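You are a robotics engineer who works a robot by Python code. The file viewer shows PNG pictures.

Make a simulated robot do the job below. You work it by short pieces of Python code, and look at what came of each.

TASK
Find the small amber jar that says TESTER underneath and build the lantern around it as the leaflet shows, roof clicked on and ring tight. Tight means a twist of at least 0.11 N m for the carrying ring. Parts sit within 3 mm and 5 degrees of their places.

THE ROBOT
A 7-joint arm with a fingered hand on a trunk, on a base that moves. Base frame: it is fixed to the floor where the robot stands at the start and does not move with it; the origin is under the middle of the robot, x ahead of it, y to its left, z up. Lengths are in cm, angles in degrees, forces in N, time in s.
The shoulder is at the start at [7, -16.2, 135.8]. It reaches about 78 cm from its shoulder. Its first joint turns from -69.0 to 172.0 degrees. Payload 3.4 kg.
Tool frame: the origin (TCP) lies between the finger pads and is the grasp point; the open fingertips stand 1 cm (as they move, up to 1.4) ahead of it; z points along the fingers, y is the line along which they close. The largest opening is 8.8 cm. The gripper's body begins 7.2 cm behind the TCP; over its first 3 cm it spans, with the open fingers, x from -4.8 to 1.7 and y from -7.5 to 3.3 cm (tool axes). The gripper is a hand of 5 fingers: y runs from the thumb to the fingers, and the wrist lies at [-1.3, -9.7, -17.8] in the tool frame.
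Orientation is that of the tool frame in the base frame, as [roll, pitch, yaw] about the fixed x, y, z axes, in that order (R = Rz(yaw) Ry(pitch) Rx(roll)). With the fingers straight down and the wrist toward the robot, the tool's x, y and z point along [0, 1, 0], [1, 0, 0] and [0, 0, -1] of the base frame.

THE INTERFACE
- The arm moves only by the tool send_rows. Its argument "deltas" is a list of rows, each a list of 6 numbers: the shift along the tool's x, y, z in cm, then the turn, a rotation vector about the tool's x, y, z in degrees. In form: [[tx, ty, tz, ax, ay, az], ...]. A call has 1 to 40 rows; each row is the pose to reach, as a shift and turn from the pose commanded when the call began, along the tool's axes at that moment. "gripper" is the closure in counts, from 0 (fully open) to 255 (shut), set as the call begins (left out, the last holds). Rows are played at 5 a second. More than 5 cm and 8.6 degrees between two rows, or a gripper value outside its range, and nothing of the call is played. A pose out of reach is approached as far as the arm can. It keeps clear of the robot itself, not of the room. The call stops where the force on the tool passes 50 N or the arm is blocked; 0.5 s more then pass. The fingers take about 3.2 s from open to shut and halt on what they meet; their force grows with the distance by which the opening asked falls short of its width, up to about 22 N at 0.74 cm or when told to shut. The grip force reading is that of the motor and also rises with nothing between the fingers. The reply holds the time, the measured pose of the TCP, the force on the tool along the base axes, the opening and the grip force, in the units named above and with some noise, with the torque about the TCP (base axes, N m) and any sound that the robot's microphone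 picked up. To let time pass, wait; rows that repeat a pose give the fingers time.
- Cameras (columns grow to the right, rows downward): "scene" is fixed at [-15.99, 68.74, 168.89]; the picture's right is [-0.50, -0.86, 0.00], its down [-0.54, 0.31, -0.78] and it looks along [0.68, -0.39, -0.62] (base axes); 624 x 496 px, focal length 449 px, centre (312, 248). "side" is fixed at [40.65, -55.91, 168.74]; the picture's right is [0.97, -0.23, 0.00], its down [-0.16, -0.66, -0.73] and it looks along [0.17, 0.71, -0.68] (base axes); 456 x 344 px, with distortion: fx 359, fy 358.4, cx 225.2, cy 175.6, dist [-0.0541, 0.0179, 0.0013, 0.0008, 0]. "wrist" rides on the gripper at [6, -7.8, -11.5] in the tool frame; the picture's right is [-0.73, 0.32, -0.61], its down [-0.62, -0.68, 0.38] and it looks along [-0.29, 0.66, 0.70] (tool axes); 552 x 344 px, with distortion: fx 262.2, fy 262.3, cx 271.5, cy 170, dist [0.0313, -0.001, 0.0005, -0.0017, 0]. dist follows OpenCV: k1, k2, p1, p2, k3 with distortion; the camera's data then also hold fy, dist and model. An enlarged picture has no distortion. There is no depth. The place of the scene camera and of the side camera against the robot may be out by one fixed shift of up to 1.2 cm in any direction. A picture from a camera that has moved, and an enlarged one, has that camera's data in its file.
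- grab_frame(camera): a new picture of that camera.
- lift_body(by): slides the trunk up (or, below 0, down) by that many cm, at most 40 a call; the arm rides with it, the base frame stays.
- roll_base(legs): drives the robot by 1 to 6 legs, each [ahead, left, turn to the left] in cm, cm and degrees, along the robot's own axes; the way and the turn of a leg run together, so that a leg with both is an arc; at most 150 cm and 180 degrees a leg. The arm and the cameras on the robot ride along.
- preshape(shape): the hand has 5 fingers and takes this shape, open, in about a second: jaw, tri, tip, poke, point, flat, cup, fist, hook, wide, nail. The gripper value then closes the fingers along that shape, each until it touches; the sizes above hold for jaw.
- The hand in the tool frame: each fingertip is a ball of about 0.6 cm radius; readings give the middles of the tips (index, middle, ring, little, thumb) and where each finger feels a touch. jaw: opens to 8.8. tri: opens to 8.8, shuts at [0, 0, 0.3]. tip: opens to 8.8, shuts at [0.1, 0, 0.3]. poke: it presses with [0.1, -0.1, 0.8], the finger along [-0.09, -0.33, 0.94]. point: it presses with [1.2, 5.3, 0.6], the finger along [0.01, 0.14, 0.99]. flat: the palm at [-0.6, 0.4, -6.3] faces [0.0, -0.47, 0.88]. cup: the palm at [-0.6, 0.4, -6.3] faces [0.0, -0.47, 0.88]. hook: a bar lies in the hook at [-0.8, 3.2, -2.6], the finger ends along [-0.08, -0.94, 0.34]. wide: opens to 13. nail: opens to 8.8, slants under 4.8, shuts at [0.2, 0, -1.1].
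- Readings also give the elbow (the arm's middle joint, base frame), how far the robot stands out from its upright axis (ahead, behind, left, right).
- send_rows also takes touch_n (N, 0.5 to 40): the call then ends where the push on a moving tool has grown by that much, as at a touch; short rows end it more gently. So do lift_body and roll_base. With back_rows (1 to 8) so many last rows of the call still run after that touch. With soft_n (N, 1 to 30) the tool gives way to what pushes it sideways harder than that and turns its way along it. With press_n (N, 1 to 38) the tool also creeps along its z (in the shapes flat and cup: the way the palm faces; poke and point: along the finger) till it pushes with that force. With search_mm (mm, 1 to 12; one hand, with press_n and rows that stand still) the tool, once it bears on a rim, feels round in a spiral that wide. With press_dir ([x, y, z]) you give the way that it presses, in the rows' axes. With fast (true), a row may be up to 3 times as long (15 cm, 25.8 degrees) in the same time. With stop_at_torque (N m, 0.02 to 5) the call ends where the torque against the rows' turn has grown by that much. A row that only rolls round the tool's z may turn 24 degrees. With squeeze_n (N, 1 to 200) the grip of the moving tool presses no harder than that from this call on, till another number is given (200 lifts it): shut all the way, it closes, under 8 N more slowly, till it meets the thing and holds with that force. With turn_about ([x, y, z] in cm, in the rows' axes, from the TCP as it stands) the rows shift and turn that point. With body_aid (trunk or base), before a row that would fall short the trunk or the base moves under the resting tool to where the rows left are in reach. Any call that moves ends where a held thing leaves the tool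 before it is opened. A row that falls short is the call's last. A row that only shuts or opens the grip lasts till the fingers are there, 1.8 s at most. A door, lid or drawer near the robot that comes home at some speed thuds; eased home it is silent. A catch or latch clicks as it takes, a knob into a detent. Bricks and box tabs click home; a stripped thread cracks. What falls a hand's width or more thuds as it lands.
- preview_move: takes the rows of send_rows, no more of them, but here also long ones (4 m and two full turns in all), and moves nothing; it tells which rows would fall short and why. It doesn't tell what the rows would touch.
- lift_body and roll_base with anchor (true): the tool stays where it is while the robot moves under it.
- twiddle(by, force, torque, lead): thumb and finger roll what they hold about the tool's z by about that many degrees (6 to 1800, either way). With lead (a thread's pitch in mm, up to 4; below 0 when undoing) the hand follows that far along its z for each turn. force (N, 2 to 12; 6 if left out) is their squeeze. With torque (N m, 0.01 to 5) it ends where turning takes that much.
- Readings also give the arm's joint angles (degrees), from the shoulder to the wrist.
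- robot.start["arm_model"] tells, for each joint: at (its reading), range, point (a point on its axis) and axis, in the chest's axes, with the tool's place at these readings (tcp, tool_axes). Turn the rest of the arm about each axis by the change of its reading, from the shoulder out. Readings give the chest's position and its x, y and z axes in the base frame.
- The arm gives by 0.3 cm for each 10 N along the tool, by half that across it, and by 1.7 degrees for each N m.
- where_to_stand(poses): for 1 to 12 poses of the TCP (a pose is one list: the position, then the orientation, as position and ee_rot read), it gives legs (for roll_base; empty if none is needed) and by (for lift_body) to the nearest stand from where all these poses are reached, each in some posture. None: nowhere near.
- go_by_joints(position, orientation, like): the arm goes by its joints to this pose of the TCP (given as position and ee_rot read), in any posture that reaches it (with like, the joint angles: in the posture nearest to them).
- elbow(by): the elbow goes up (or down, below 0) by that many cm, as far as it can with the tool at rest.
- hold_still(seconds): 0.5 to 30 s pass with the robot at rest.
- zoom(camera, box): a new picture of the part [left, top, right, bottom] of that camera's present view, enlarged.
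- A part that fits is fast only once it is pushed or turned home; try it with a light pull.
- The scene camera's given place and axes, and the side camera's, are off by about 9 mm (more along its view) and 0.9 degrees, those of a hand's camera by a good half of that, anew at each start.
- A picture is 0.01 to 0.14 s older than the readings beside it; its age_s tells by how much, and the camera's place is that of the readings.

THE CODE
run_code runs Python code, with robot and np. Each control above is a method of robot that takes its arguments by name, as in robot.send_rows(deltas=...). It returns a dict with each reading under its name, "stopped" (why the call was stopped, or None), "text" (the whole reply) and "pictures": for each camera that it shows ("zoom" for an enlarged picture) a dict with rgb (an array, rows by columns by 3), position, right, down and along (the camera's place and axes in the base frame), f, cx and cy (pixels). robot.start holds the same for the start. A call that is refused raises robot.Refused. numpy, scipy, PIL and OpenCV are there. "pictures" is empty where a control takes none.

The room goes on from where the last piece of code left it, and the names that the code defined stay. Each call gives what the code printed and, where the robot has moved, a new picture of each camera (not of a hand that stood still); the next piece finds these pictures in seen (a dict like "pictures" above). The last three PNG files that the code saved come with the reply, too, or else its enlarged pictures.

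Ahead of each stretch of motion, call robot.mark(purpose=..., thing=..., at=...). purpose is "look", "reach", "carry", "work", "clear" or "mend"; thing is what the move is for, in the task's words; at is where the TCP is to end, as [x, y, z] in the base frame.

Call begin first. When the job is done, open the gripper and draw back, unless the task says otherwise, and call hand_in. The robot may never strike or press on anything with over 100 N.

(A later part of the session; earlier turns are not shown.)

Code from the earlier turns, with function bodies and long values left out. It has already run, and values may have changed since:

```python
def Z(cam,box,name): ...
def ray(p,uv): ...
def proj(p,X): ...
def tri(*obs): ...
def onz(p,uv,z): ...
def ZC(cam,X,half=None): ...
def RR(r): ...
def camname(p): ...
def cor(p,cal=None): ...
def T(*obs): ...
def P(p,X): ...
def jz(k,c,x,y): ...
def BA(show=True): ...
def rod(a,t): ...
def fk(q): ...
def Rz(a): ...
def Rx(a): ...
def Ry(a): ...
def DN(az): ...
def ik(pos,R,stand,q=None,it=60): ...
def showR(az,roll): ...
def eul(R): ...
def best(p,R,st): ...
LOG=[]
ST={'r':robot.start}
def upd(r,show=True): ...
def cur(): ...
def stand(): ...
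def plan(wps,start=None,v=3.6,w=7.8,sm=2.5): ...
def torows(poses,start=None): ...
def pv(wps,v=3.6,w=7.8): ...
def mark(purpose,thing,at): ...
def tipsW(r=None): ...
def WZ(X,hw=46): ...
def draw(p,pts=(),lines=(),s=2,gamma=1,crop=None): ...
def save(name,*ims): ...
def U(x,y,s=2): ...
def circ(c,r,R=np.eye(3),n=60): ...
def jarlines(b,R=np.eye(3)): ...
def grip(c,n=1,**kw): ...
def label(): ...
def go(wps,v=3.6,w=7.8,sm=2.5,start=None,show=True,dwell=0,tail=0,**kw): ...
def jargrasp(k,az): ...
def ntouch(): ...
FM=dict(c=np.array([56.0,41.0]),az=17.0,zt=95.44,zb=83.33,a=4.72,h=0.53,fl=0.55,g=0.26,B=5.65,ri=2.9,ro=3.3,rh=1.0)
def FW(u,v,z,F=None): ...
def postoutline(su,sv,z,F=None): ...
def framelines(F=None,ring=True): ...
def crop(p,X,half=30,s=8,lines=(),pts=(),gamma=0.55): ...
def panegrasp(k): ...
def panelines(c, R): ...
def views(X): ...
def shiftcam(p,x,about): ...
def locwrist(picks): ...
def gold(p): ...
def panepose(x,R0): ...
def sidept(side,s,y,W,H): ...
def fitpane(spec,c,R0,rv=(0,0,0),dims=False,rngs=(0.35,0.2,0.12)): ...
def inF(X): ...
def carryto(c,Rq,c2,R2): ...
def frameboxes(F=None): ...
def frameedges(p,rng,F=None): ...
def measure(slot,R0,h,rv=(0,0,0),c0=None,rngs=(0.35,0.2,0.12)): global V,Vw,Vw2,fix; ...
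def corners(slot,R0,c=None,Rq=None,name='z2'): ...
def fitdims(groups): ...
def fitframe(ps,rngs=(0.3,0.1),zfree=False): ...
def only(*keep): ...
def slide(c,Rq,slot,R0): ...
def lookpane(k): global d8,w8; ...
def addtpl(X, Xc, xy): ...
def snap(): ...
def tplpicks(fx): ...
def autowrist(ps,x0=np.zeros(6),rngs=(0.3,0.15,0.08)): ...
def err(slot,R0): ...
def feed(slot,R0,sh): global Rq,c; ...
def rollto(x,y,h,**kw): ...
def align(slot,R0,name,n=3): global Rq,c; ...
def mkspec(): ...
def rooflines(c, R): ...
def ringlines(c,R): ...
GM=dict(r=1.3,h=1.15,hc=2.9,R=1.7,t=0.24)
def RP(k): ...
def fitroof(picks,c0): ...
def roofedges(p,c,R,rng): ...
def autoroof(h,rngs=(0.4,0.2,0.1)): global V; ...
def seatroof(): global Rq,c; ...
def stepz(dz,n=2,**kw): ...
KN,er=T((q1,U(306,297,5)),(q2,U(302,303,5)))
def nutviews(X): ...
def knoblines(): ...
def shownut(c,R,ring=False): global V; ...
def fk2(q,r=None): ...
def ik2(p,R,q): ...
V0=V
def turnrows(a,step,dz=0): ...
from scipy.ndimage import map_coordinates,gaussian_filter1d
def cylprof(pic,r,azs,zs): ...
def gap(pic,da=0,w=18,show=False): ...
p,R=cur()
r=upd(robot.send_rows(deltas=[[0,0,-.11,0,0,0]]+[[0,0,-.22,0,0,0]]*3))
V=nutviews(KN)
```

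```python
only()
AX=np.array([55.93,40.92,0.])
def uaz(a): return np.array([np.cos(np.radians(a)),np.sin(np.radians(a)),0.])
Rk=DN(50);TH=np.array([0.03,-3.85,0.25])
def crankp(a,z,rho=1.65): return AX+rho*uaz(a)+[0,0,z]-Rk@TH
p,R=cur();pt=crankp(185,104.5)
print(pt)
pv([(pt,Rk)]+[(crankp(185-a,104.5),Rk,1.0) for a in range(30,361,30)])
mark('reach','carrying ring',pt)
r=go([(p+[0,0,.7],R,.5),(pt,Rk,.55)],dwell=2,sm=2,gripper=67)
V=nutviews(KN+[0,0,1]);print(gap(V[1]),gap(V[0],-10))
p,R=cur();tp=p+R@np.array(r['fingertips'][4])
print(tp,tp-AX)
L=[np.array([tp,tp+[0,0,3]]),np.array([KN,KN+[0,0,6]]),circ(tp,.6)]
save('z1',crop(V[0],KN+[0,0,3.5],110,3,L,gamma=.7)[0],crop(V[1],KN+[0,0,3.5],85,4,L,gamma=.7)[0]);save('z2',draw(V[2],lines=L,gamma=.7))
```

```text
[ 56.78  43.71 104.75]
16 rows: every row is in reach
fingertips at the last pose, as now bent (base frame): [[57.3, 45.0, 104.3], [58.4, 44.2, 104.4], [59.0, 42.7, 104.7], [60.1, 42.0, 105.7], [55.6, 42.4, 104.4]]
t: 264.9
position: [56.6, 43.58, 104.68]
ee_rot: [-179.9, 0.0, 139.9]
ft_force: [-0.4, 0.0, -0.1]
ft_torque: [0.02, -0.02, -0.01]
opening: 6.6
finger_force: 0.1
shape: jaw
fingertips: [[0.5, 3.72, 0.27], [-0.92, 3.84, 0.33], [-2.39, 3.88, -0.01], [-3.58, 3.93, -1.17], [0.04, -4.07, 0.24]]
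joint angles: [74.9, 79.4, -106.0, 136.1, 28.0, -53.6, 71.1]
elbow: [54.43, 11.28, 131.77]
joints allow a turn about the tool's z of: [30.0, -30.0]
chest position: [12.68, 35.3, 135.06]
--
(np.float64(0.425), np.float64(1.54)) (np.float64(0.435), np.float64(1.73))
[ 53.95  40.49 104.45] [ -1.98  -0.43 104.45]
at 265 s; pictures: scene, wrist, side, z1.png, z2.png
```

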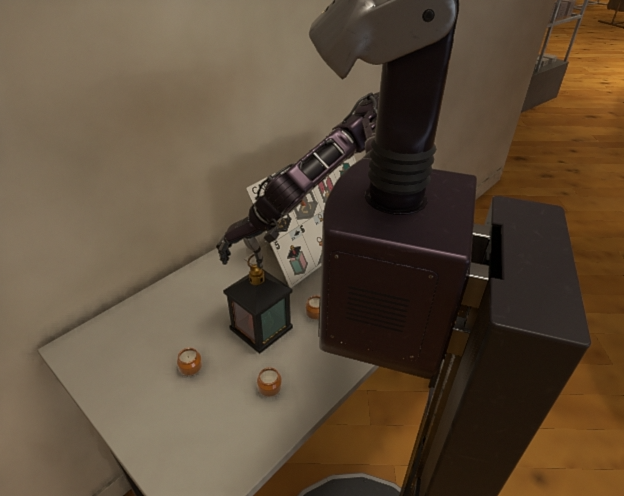

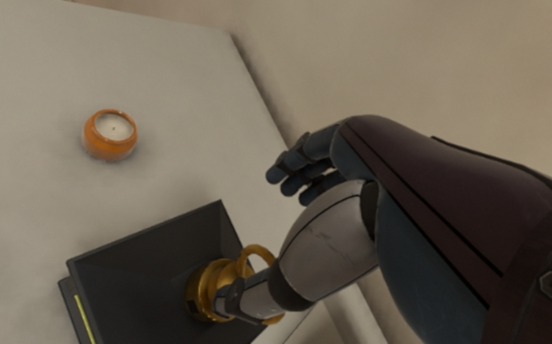

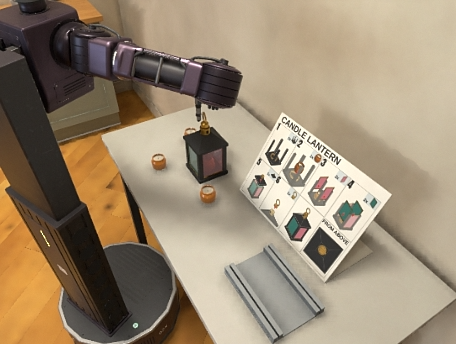

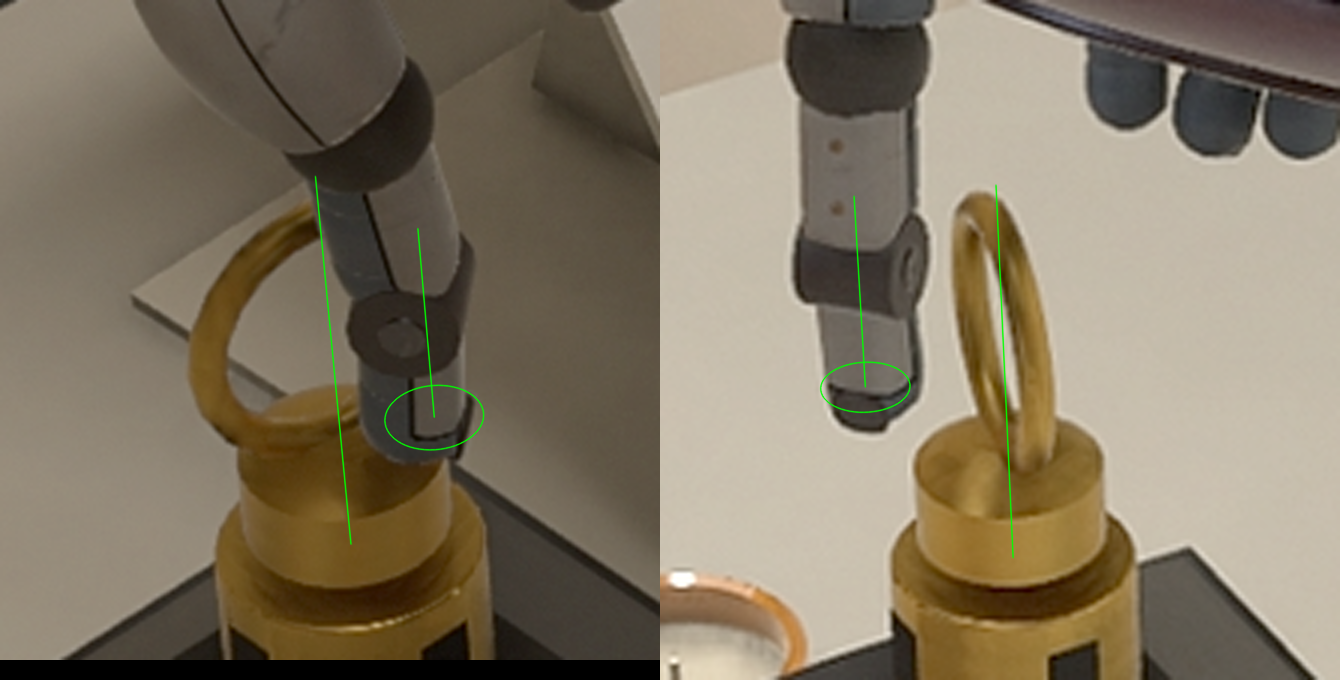

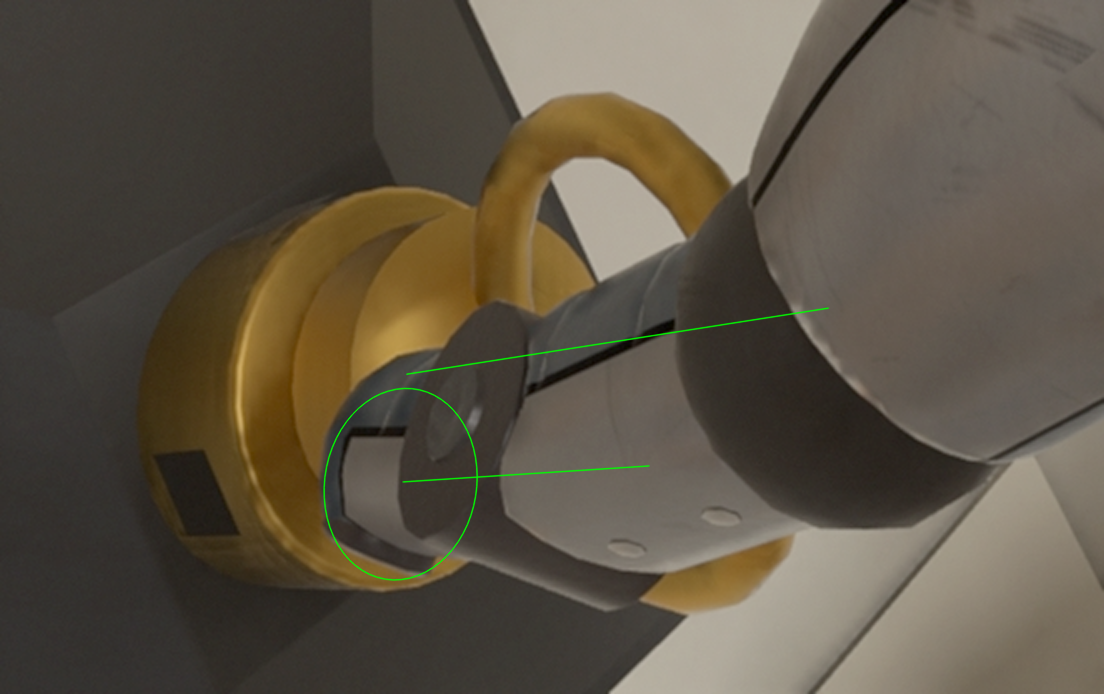

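```python
only()
def crank(a0,a1,z0,z1,step=17,**kw):
    n=int(np.ceil(abs(a1-a0)/step))
    poses=[(crankp(a0+(a1-a0)*k/n,z0+(z1-z0)*k/n),Rk) for k in range(1,n+1)]
    p,R=cur();mark('work','carrying ring',poses[-1][0])
    st=(ST['cmd'] if kw.pop('chain',False) and ST['cmd'] else (p,Rk))
    r=robot.send_rows(deltas=torows(poses,st),**kw);ST['cmd']=poses[-1] if not r['stopped'] else None
    return upd(r)
def lookc():
    global V
    V=nutviews(KN+[0,0,1]);print(gap(V[1]),gap(V[0],-10))
    p,R=cur();tp=p+R@TH;d=tp-AX
    print('thumb',np.round(tp,2),'rho',round(np.hypot(*d[:2]),2),'az',round(np.degrees(np.arctan2(d[1],d[0]))))
    L=[circ(tp,.6)]
    save('z1',crop(V[0],KN+[0,0,3.5],110,3,L,gamma=.7)[0],crop(V[1],KN+[0,0,3.5],85,4,L,gamma=.7)[0]);save('z2',draw(V[2],lines=L+knoblines(),gamma=.7))
r=crank(190,190-420,104.5,104.4,touch_n=4)
lookc()
```

```text
t: 270.4
position: [57.42, 45.07, 104.56]
ee_rot: [-179.9, 0.0, 139.9]
ft_force: [-1.3, -1.2, -0.7]
ft_torque: [0.0, -0.01, -0.03]
opening: 6.34
finger_force: 0.0
shape: jaw
fingertips: [[0.5, 3.72, 0.27], [-0.92, 3.84, 0.33], [-2.39, 3.88, -0.01], [-3.58, 3.93, -1.17], [0.14, -3.98, 0.18]]
touch: [-, -, -, -, [-0.1, -3.49, 0.2]]
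joint angles: [77.4, 76.3, -107.8, 133.3, 29.0, -53.3, 71.7]
elbow: [55.29, 12.77, 132.17]
joints allow a turn about the tool's z of: [30.0, -30.0]
chest position: [12.56, 35.4, 135.09]
--
(np.float64(0.335), np.float64(1.435)) (np.float64(0.335), np.float64(1.445))
thumb [ 54.92  42.14 104.32] rho 1.59 az 130
at 271 s; pictures: scene, wrist, side, z1.png, z2.png
```

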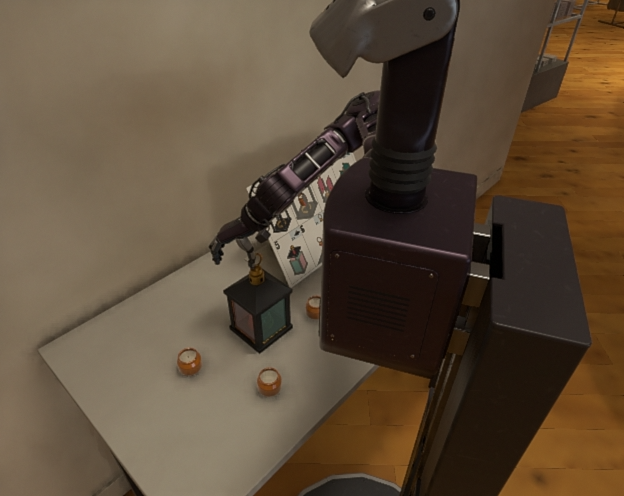

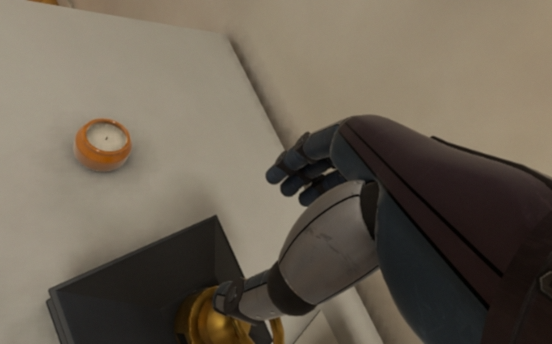

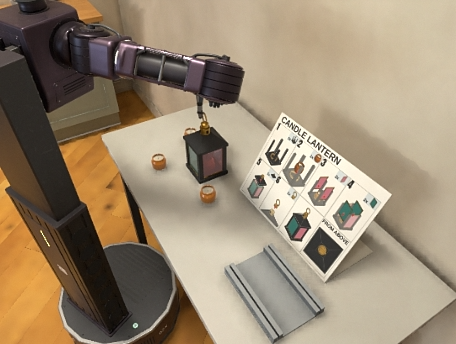

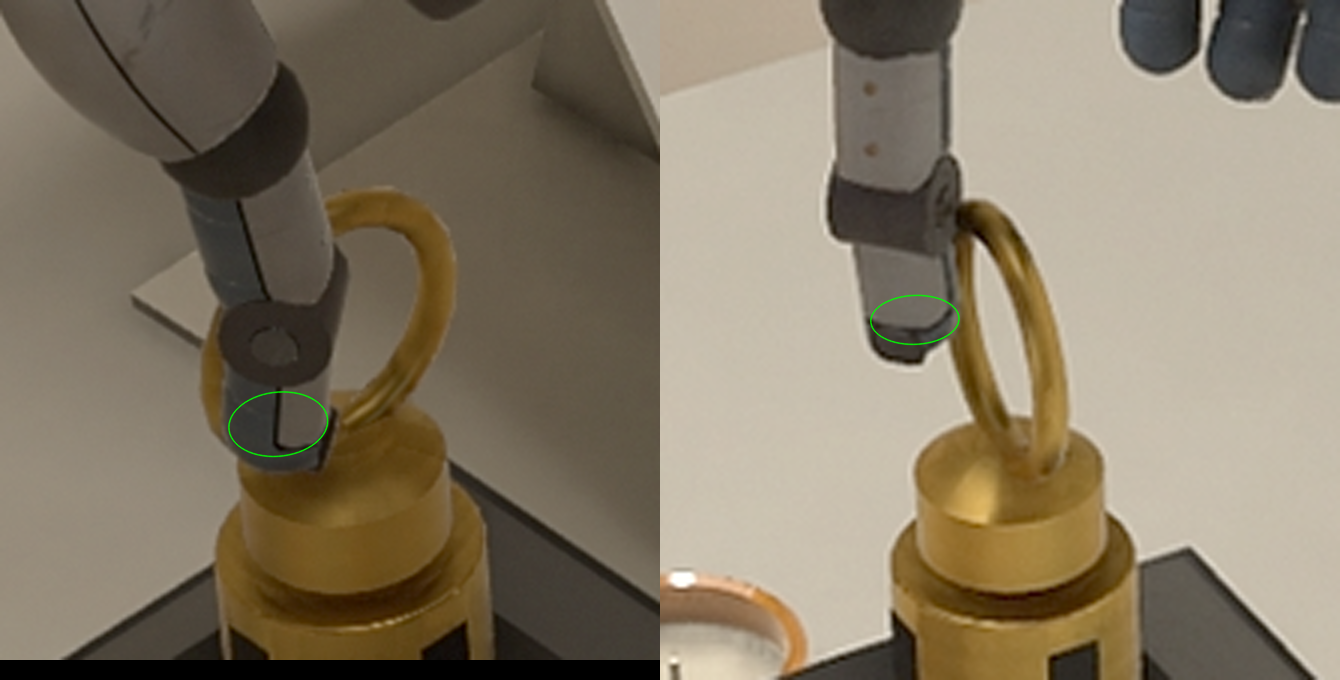

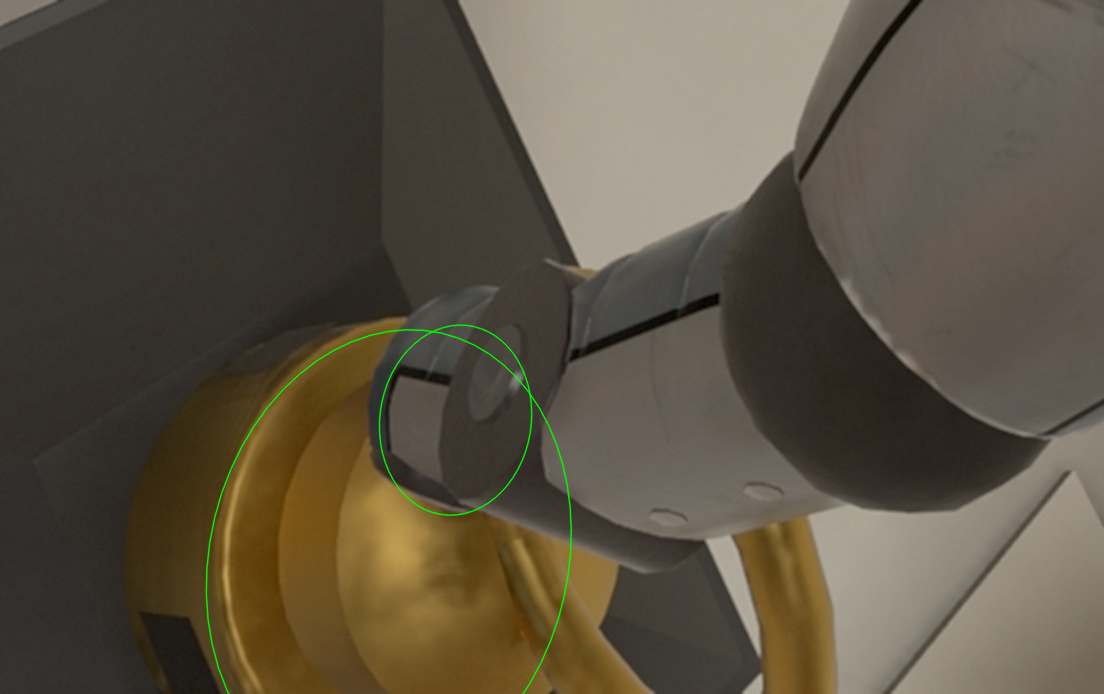

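```python
only()
A=130
r=crank(A,A-680,104.4,104.2,touch_n=4,chain=True);A-=680
if not r['stopped']:
    r=crank(A,A-320,104.2,104.12,touch_n=4,chain=True);A-=320
lookc();print(A,A%360)
```

```text
t: 279.3
position: [56.87, 44.1, 104.51]
ee_rot: [-179.9, 0.1, 140.0]
ft_force: [-0.1, -1.4, -0.4]
ft_torque: [-0.02, 0.0, 0.05]
opening: 6.6
finger_force: 0.1
shape: jaw
fingertips: [[0.5, 3.72, 0.27], [-0.92, 3.84, 0.33], [-2.39, 3.88, -0.01], [-3.58, 3.93, -1.17], [0.04, -4.11, 0.29]]
touch: [-, -, -, -, [0.16, -3.59, 0.05]]
joint angles: [73.6, 78.0, -104.8, 134.8, 27.9, -53.6, 71.2]
elbow: [54.51, 11.94, 132.05]
joints allow a turn about the tool's z of: [30.0, -30.0]
chest position: [12.58, 35.39, 135.08]
--
t: 283.6
position: [58.29, 42.21, 104.39]
ee_rot: [-179.9, 0.1, 140.0]
ft_force: [1.6, -1.7, -1.2]
ft_torque: [0.01, -0.02, 0.09]
opening: 6.32
finger_force: 0.0
shape: jaw
fingertips: [[0.5, 3.72, 0.27], [-0.92, 3.84, 0.33], [-2.39, 3.88, -0.01], [-3.58, 3.93, -1.17], [-0.04, -3.98, 0.12]]
touch: [-, -, -, -, [0.51, -4.03, -0.39]]
joint angles: [76.6, 82.2, -108.1, 133.4, 29.5, -48.8, 67.4]
elbow: [53.49, 9.91, 132.47]
joints allow a turn about the tool's z of: [30.0, -20.0]
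chest position: [12.82, 35.4, 135.05]
heard: pop
stopped in row 18: the force on the tool changed by as much as was asked; the commanded pose now lies on the row's line, as far along as the tool got
--
(np.float64(0.14), np.float64(1.25)) (np.float64(0.005), np.float64(1.075))
thumb [ 55.79  39.28 104.15] rho 1.65 az -95
-870 210
at 284 s; pictures: scene, wrist, side, z1.png, z2.png
```

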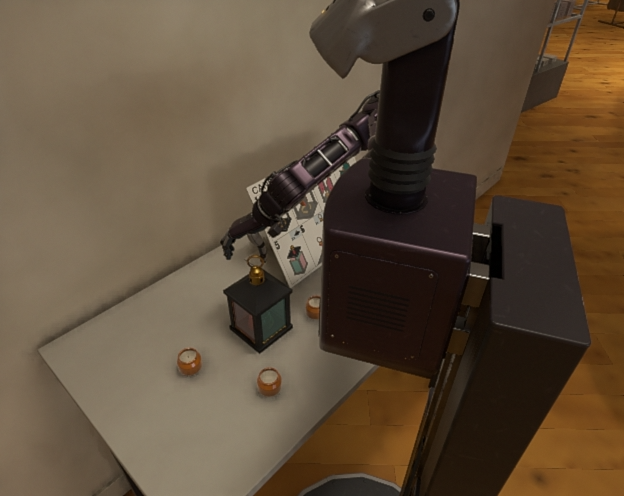

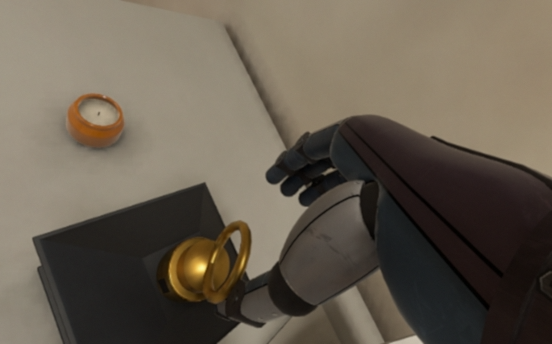

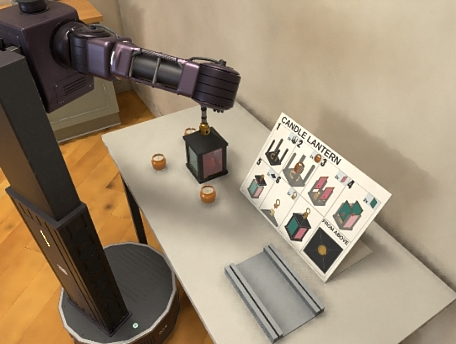

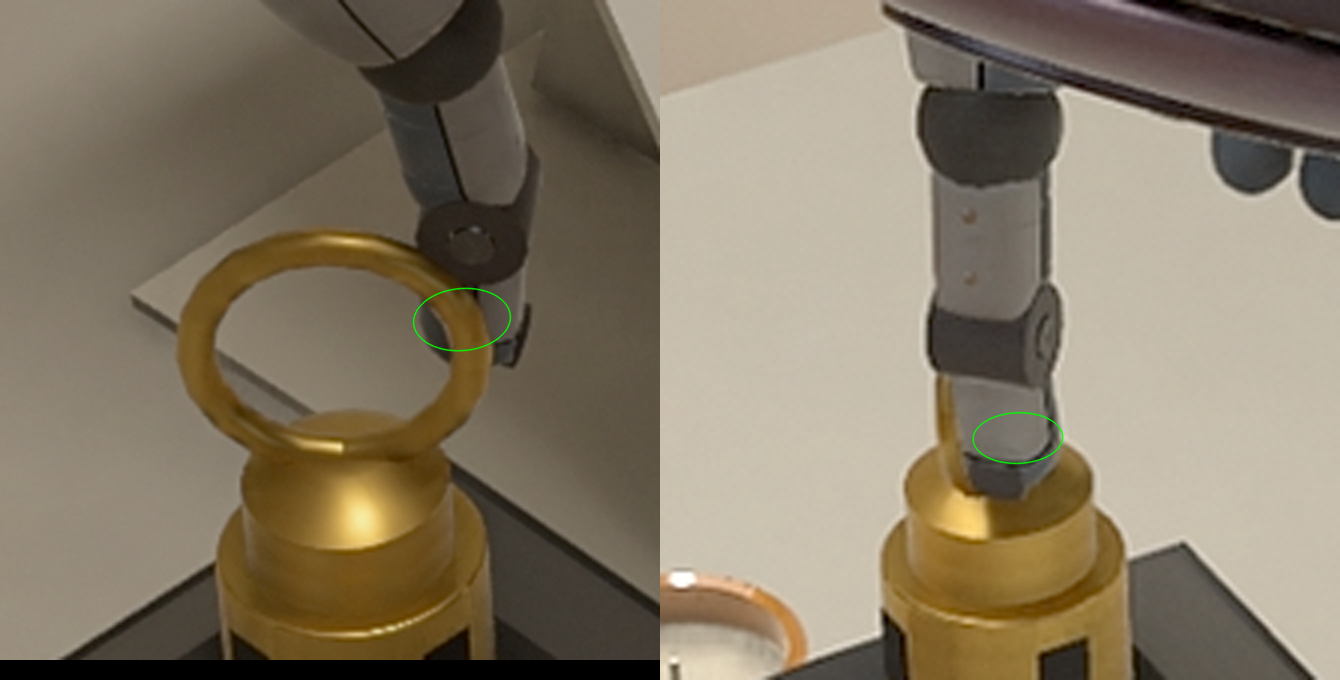

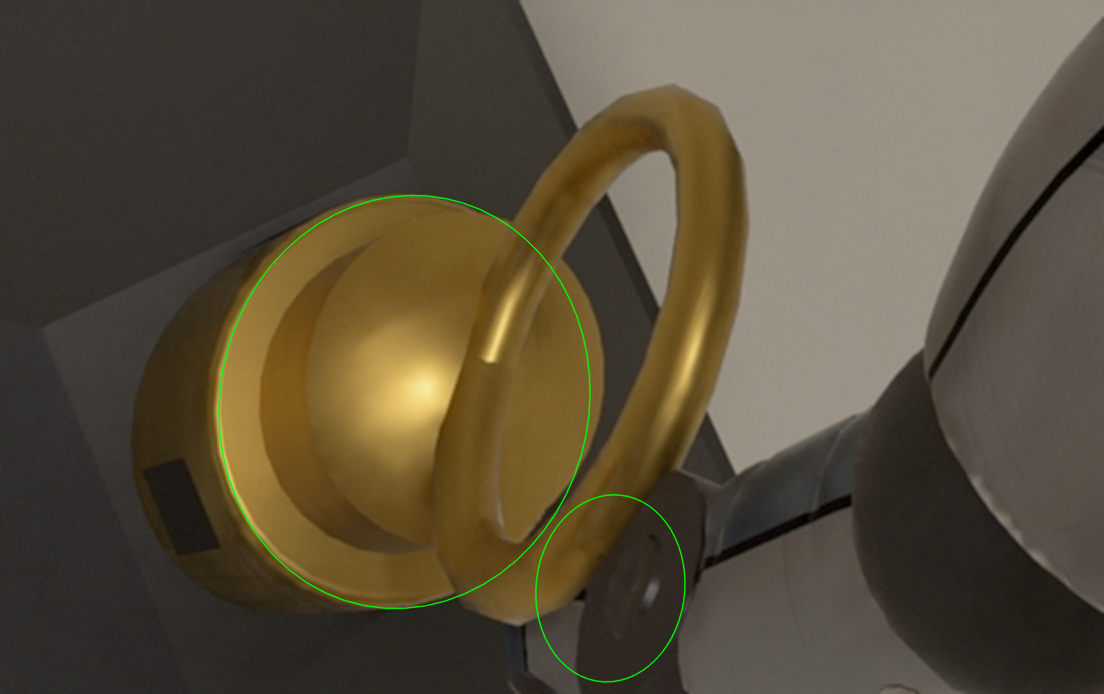

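```python
only()
print(FM)
print(autoroof(-0.72))
C0=np.array([55.93,41.02,94.])
a=ZC('scene',C0);b=ZC('side',C0)
save('z2',draw(a,gamma=.6));save('z3',draw(b,s=3,gamma=.7))
```

```text
{'c': array([55.93, 41.02]), 'az': np.float64(16.925334075927367), 'zt': np.float64(95.43083097275834), 'zb': np.float64(83.40918413277758), 'a': 4.8, 'h': 0.5, 'fl': 0.5, 'g': 0.25, 'B': 5.68, 'ri': 2.8, 'ro': 3.22, 'rh': 0.95}
roof [-0.08  0.03 -0.68] [ 0.24 -0.97  0.09] 170 0.01768415369563125
(array([55.85, 41.02, 94.75]), array([[ 0.96, -0.29, -0.01],
       [ 0.29,  0.96, -0.01],
       [ 0.02,  0.  ,  1.  ]]))
at 284 s; pictures: z1.png, z2.png, z3.png
```

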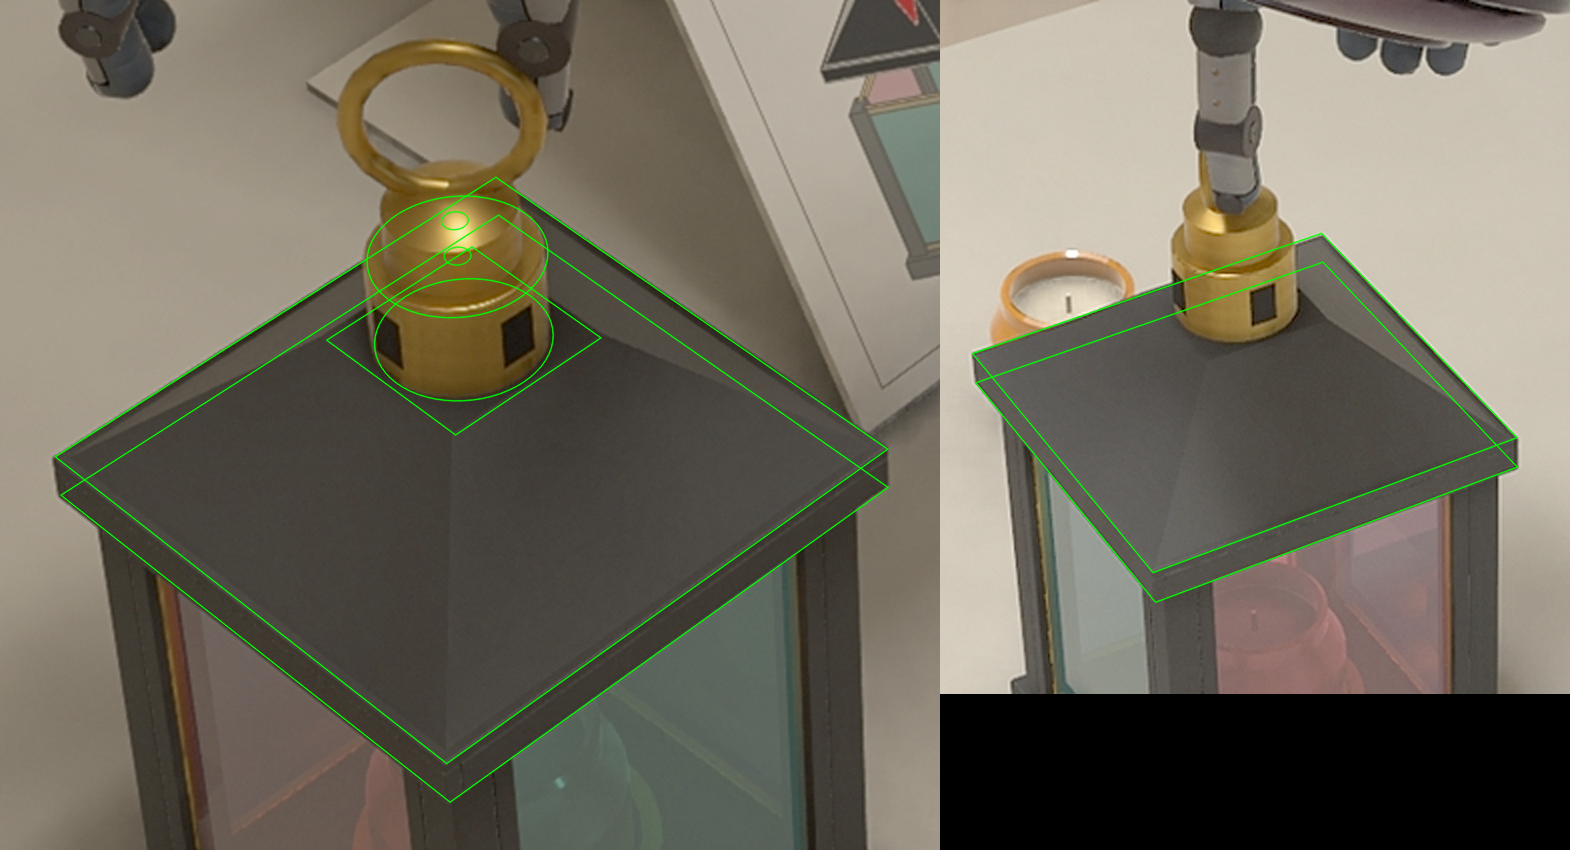

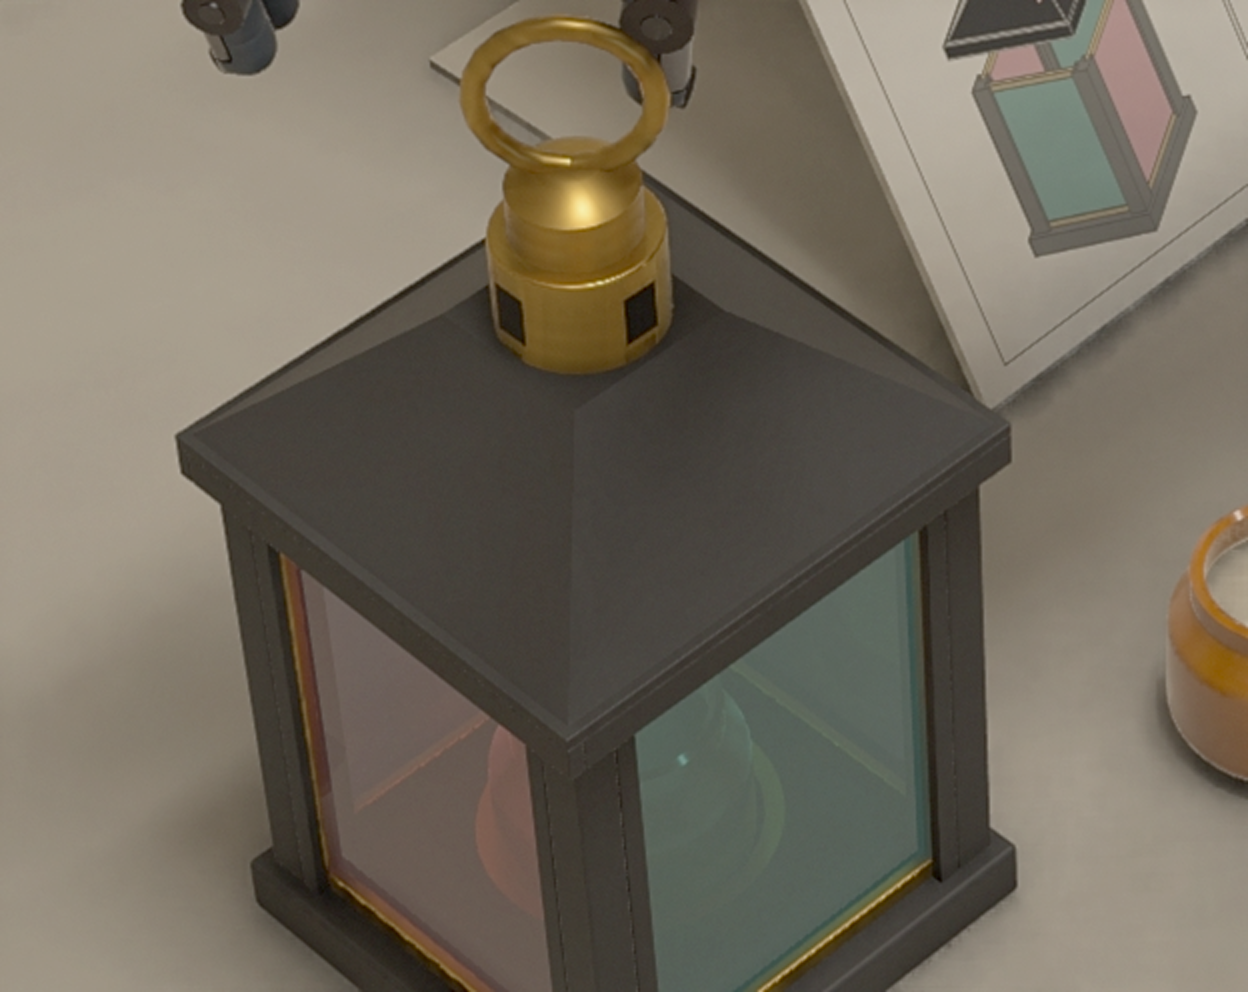

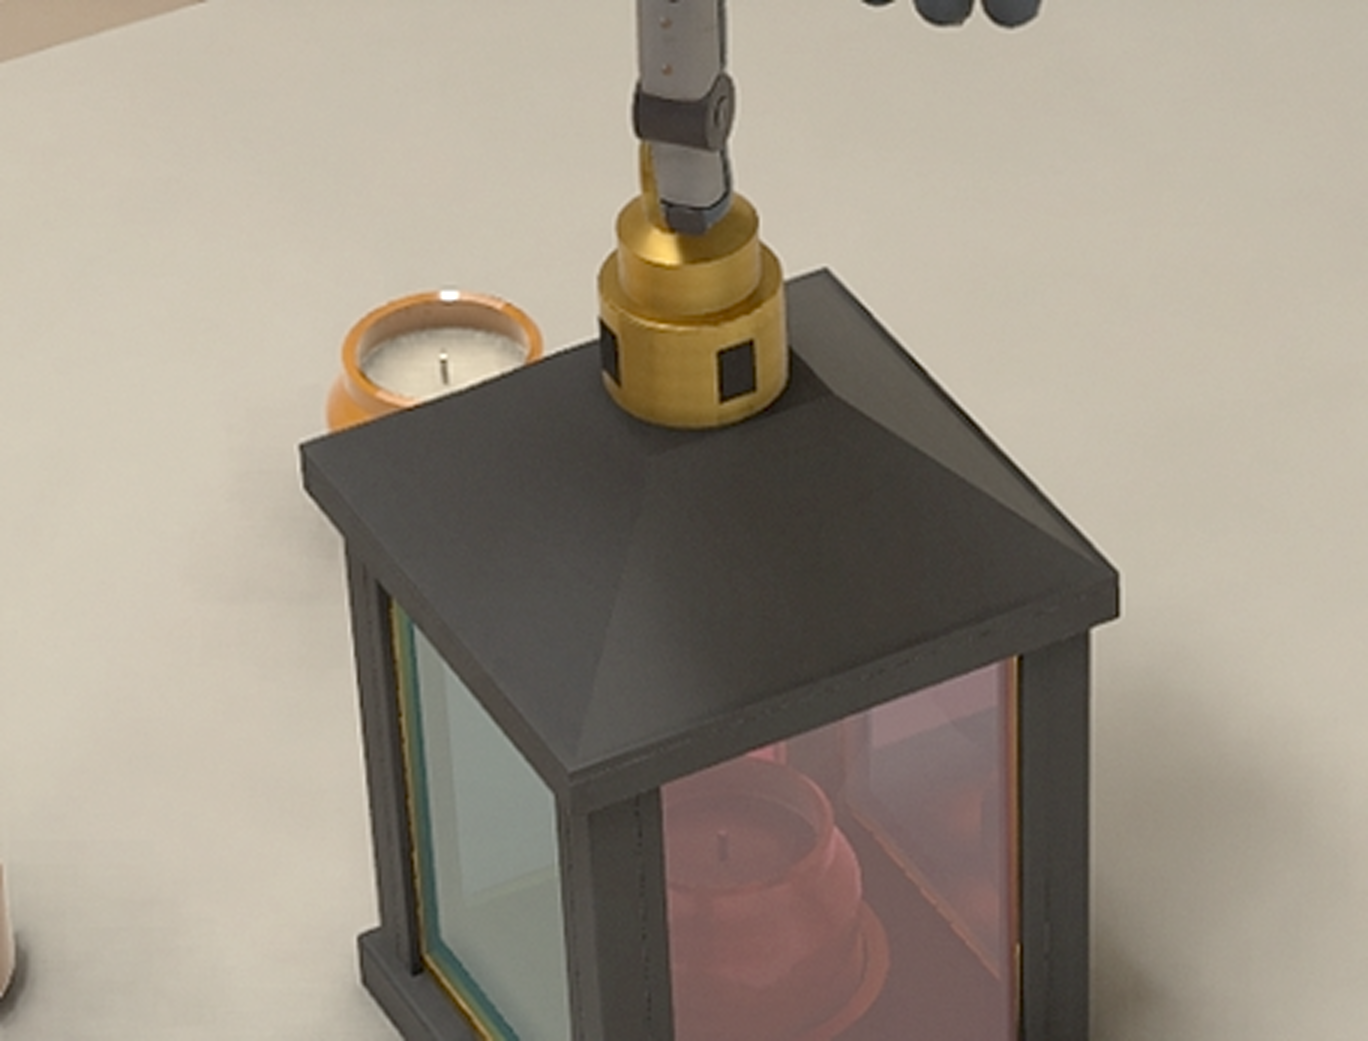

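```python
only()
for r_ in LOG:
    if 185<r_['t']<245:
        ex=[l for l in r_['text'].split('\n') if l.startswith(('heard','stopped','press','mean','the ','search','it '))]
        print(r_['t'],r_['position'],r_['ee_rot'],r_['ft_force'],r_['opening'],r_['finger_force'],r_.get('touch'),ex)
print(GM)
```

```text
185.6 [51.52, 39.33, 106.09] [177.7, -0.2, 109.8] [-0.8, -0.3, -1.0] 0.0 6.9 [[0.85, 0.12, 0.3], [-0.74, 0.13, 0.28], None, None, [0.02, -0.21, 0.35]] []
187.7 [51.23, 39.29, 104.86] [177.7, -0.2, 109.8] [-0.6, -1.4, -1.7] 0.0 7.0 [[0.8, 0.14, 0.22], [-0.68, 0.04, 0.37], None, None, [0.01, -0.23, 0.34]] []
193.6 [51.28, 39.4, 93.96] [178.1, 0.1, 109.9] [0.5, 0.3, 1.0] 0.0 6.8 [[0.79, 0.22, 0.36], [-0.74, 0.07, 0.29], None, None, [0.0, -0.11, 0.3]] ["stopped in row 27: the force on the tool changed by as much as was asked; the commanded pose now lies on the row's line, as far along as the tool got"]
195.1 [51.24, 39.39, 93.93] [178.2, 0.1, 109.9] [-0.4, -0.6, 0.0] 2.53 0.2 None ['mean force: [0.11, 0.23, 0.23]']
197.0 [58.56, 38.45, 101.44] [-179.8, 0.1, 109.1] [-0.1, -0.9, -0.9] 2.53 0.0 None []
199.2 [52.19, 75.09, 101.25] [-180.0, 0.1, 136.7] [-0.2, 0.1, 0.6] 2.53 0.0 None []
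201.4 [66.68, 75.91, 92.58] [-179.7, 0.1, 135.2] [0.2, 0.8, 0.5] 5.4 0.1 None []
203.1 [67.01, 75.94, 87.68] [179.8, 0.0, 134.8] [-0.2, -0.3, 0.4] 4.58 0.1 None []
204.8 [67.0, 75.94, 87.68] [179.8, 0.0, 134.7] [-1.1, -0.6, -0.2] 2.56 8.1 [[0.63, 1.17, 0.4], [-0.61, 1.22, 0.44], None, None, [0.06, -2.03, 0.27]] ['mean force: [-0.04, 0.05, 0.11]']
210.2 [56.21, 41.1, 101.74] [179.7, -0.2, -155.8] [0.6, 0.1, -0.8] 2.28 11.6 [[0.64, 1.25, 0.34], [-0.76, 1.23, 0.41], None, None, [-0.18, -2.1, 0.27]] []
211.3 [55.97, 41.28, 101.39] [179.1, -1.3, -156.7] [-0.6, 0.4, -1.8] 2.36 12.3 [[0.57, 1.25, 0.33], [-0.75, 1.19, 0.32], None, None, [-0.07, -2.04, 0.18]] []
213.9 [55.85, 41.24, 100.35] [179.4, -1.1, -156.8] [1.0, -0.3, 0.1] 2.42 12.5 [[0.48, 1.24, 0.36], [-0.7, 1.16, 0.34], None, None, [-0.08, -2.12, 0.18]] ["stopped in row 10: the force on the tool changed by as much as was asked; the commanded pose now lies on the row's line, as far along as the tool got"]
215.7 [55.68, 41.22, 100.16] [179.5, -0.6, -156.9] [3.3, -0.3, 12.9] 2.17 20.7 [[0.59, 0.97, 0.24], [-0.74, 1.14, 0.27], None, None, [-0.09, -2.11, 0.26]] ['mean force: [3.08, -0.62, 10.09]', 'heard: snap']
217.2 [55.67, 41.07, 100.91] [179.3, -1.1, -156.7] [0.3, 0.0, -1.0] 1.84 20.1 [[0.68, 1.12, 0.35], [-0.57, 1.02, 0.3], None, None, [0.0, -2.11, 0.23]] ['mean force: [1.37, 0.07, -0.56]', 'heard: pop']
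218.9 [55.55, 41.24, 102.8] [179.3, -1.1, -156.8] [-0.1, -1.5, -1.0] 1.95 15.0 [[0.65, 1.27, 0.35], [-0.65, 1.03, 0.28], None, None, [0.07, -2.16, 0.28]] []
220.6 [55.74, 41.29, 101.36] [-179.9, -1.7, -154.0] [-0.2, 0.1, -1.3] 2.03 15.1 [[0.55, 1.12, 0.37], [-0.54, 1.23, 0.35], None, None, [-0.21, -2.04, 0.35]] []
222.3 [55.84, 41.39, 101.4] [-179.8, -1.5, -157.0] [-0.3, 0.3, -1.1] 2.26 7.9 [[0.61, 1.21, 0.42], [-0.55, 1.06, 0.42], None, None, [0.01, -2.11, 0.29]] ['mean force: [0.14, -0.26, -2.09]']
225.3 [55.98, 41.35, 100.31] [-179.6, -1.4, -155.6] [-0.9, -0.3, 0.7] 2.31 8.1 [[0.55, 1.21, 0.39], [-0.61, 1.02, 0.43], None, None, [0.04, -2.13, 0.28]] ["stopped in row 10: the force on the tool changed by as much as was asked; the commanded pose now lies on the row's line, as far along as the tool got"]
227.6 [55.83, 41.3, 100.16] [-179.7, -0.9, -155.5] [-1.0, -2.3, 18.7] 2.14 20.2 [[0.66, 1.11, 0.34], [-0.6, 1.1, 0.29], None, None, [0.0, -2.12, 0.32]] ['mean force: [-1.69, -2.37, 16.7]', 'heard: snap']
228.8 [55.99, 41.36, 100.06] [-179.7, -1.0, -155.6] [-3.2, -0.8, 9.4] 2.13 14.2 [[0.56, 1.24, 0.39], [-0.61, 1.1, 0.33], None, None, [-0.05, -2.06, 0.29]] ['mean force: [-1.93, -0.65, 9.3]']
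229.7 [55.91, 41.24, 100.15] [-179.6, -1.4, -155.6] [0.0, 0.8, 0.3] 2.09 14.1 [[0.6, 1.22, 0.42], [-0.66, 1.11, 0.49], None, None, [0.04, -2.08, 0.31]] ['mean force: [-1.4, 0.27, 1.54]']
230.6 [55.92, 41.31, 100.24] [-179.6, -1.5, -155.5] [-2.8, 0.8, -3.4] 2.01 13.6 [[0.59, 1.21, 0.4], [-0.6, 1.22, 0.32], None, None, [0.03, -2.06, 0.37]] ['mean force: [-2.93, 0.07, -3.45]']
231.5 [55.91, 41.32, 100.25] [-179.6, -1.5, -155.6] [-3.0, -0.8, -5.4] 2.01 13.9 [[0.69, 1.17, 0.46], [-0.57, 1.08, 0.44], None, None, [0.01, -2.06, 0.24]] ['mean force: [-2.9, -0.59, -4.23]']
232.4 [55.89, 41.29, 100.28] [-179.6, -1.5, -155.5] [-2.1, -0.5, -7.3] 2.03 14.2 [[0.69, 1.17, 0.4], [-0.6, 1.08, 0.33], None, None, [-0.01, -2.08, 0.27]] ['mean force: [-2.56, -1.08, -7.03]']
233.9 [56.02, 41.42, 100.25] [-179.6, -1.4, -155.5] [-0.8, 0.0, 0.0] 5.16 0.1 None ['mean force: [0.16, -0.01, -0.29]']
238.6 [64.63, 11.92, 92.17] [-179.9, -0.1, 80.1] [0.3, 0.3, -0.1] 5.16 0.0 None []
239.5 [64.69, 12.03, 92.11] [-179.9, -0.2, 80.1] [-0.1, 0.9, 0.6] 8.21 0.0 None []
243.1 [64.89, 11.93, 83.14] [-179.9, -0.2, 80.1] [-0.4, 0.2, 0.0] 4.11 0.0 None []
244.8 [64.94, 11.94, 83.19] [-179.9, -0.2, 80.1] [0.8, -0.6, -0.1] 1.7 7.2 [[0.34, 1.13, 0.35], [-0.78, 1.15, 0.2], None, None, [0.06, -1.2, 0.18]] ['mean force: [-0.08, 0.1, 0.18]']
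{'r': 1.3, 'h': 1.05, 'hc': 3.2, 'R': 1.7, 't': 0.27}
at 284 s; pictures: none, as the robot has not moved
```

```python
only()
Rg=DN(160);NT=np.array([-0.12,0.03,0])
pg=AX+[0,0,102.22]-Rg@NT
p,R=cur()
mark('mend','roof',pg+[0,0,1.2])
r=go([(0.55*p+0.45*(pg+[0,0,2.1]),DN(105)),(pg+[0,0,1.2],Rg)])
x=autoroof(-0.72)
V=nutviews(KN);print(gap(V[1]))
p,R=cur()
save('z2',draw(V[2],lines=knoblines()+ringlines(KN+[0,0,1.12],DN(0))[:2],gamma=.7))
save('z3',crop(V[0],KN+[0,0,2],100,4,knoblines(),gamma=.7)[0],crop(V[1],KN+[0,0,2],80,5,knoblines(),gamma=.7)[0])
```

```text
t: 287.5
position: [55.95, 40.74, 103.36]
ee_rot: [179.8, 0.3, -110.0]
ft_force: [-0.2, 0.8, 0.4]
ft_torque: [-0.01, 0.0, -0.02]
opening: 6.51
finger_force: 0.0
shape: jaw
fingertips: [[0.5, 3.72, 0.27], [-0.92, 3.84, 0.33], [-2.39, 3.88, -0.01], [-3.58, 3.93, -1.17], [-0.01, -3.87, 0.28]]
joint angles: [80.1, 69.4, -105.5, 101.6, 121.4, -67.6, -99.9]
elbow: [57.06, 16.04, 131.93]
joints allow a turn about the tool's z of: [60.0, -130.0]
chest position: [12.72, 35.41, 135.12]
heard: snap
--
roof [-0.09  0.02 -0.73] [ 0.41 -0.41  0.14] 166 0.021692318875951112
(np.float64(-0.045), np.float64(1.17))
at 288 s; pictures: scene, wrist, side, z1.png, z2.png, z3.png
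```

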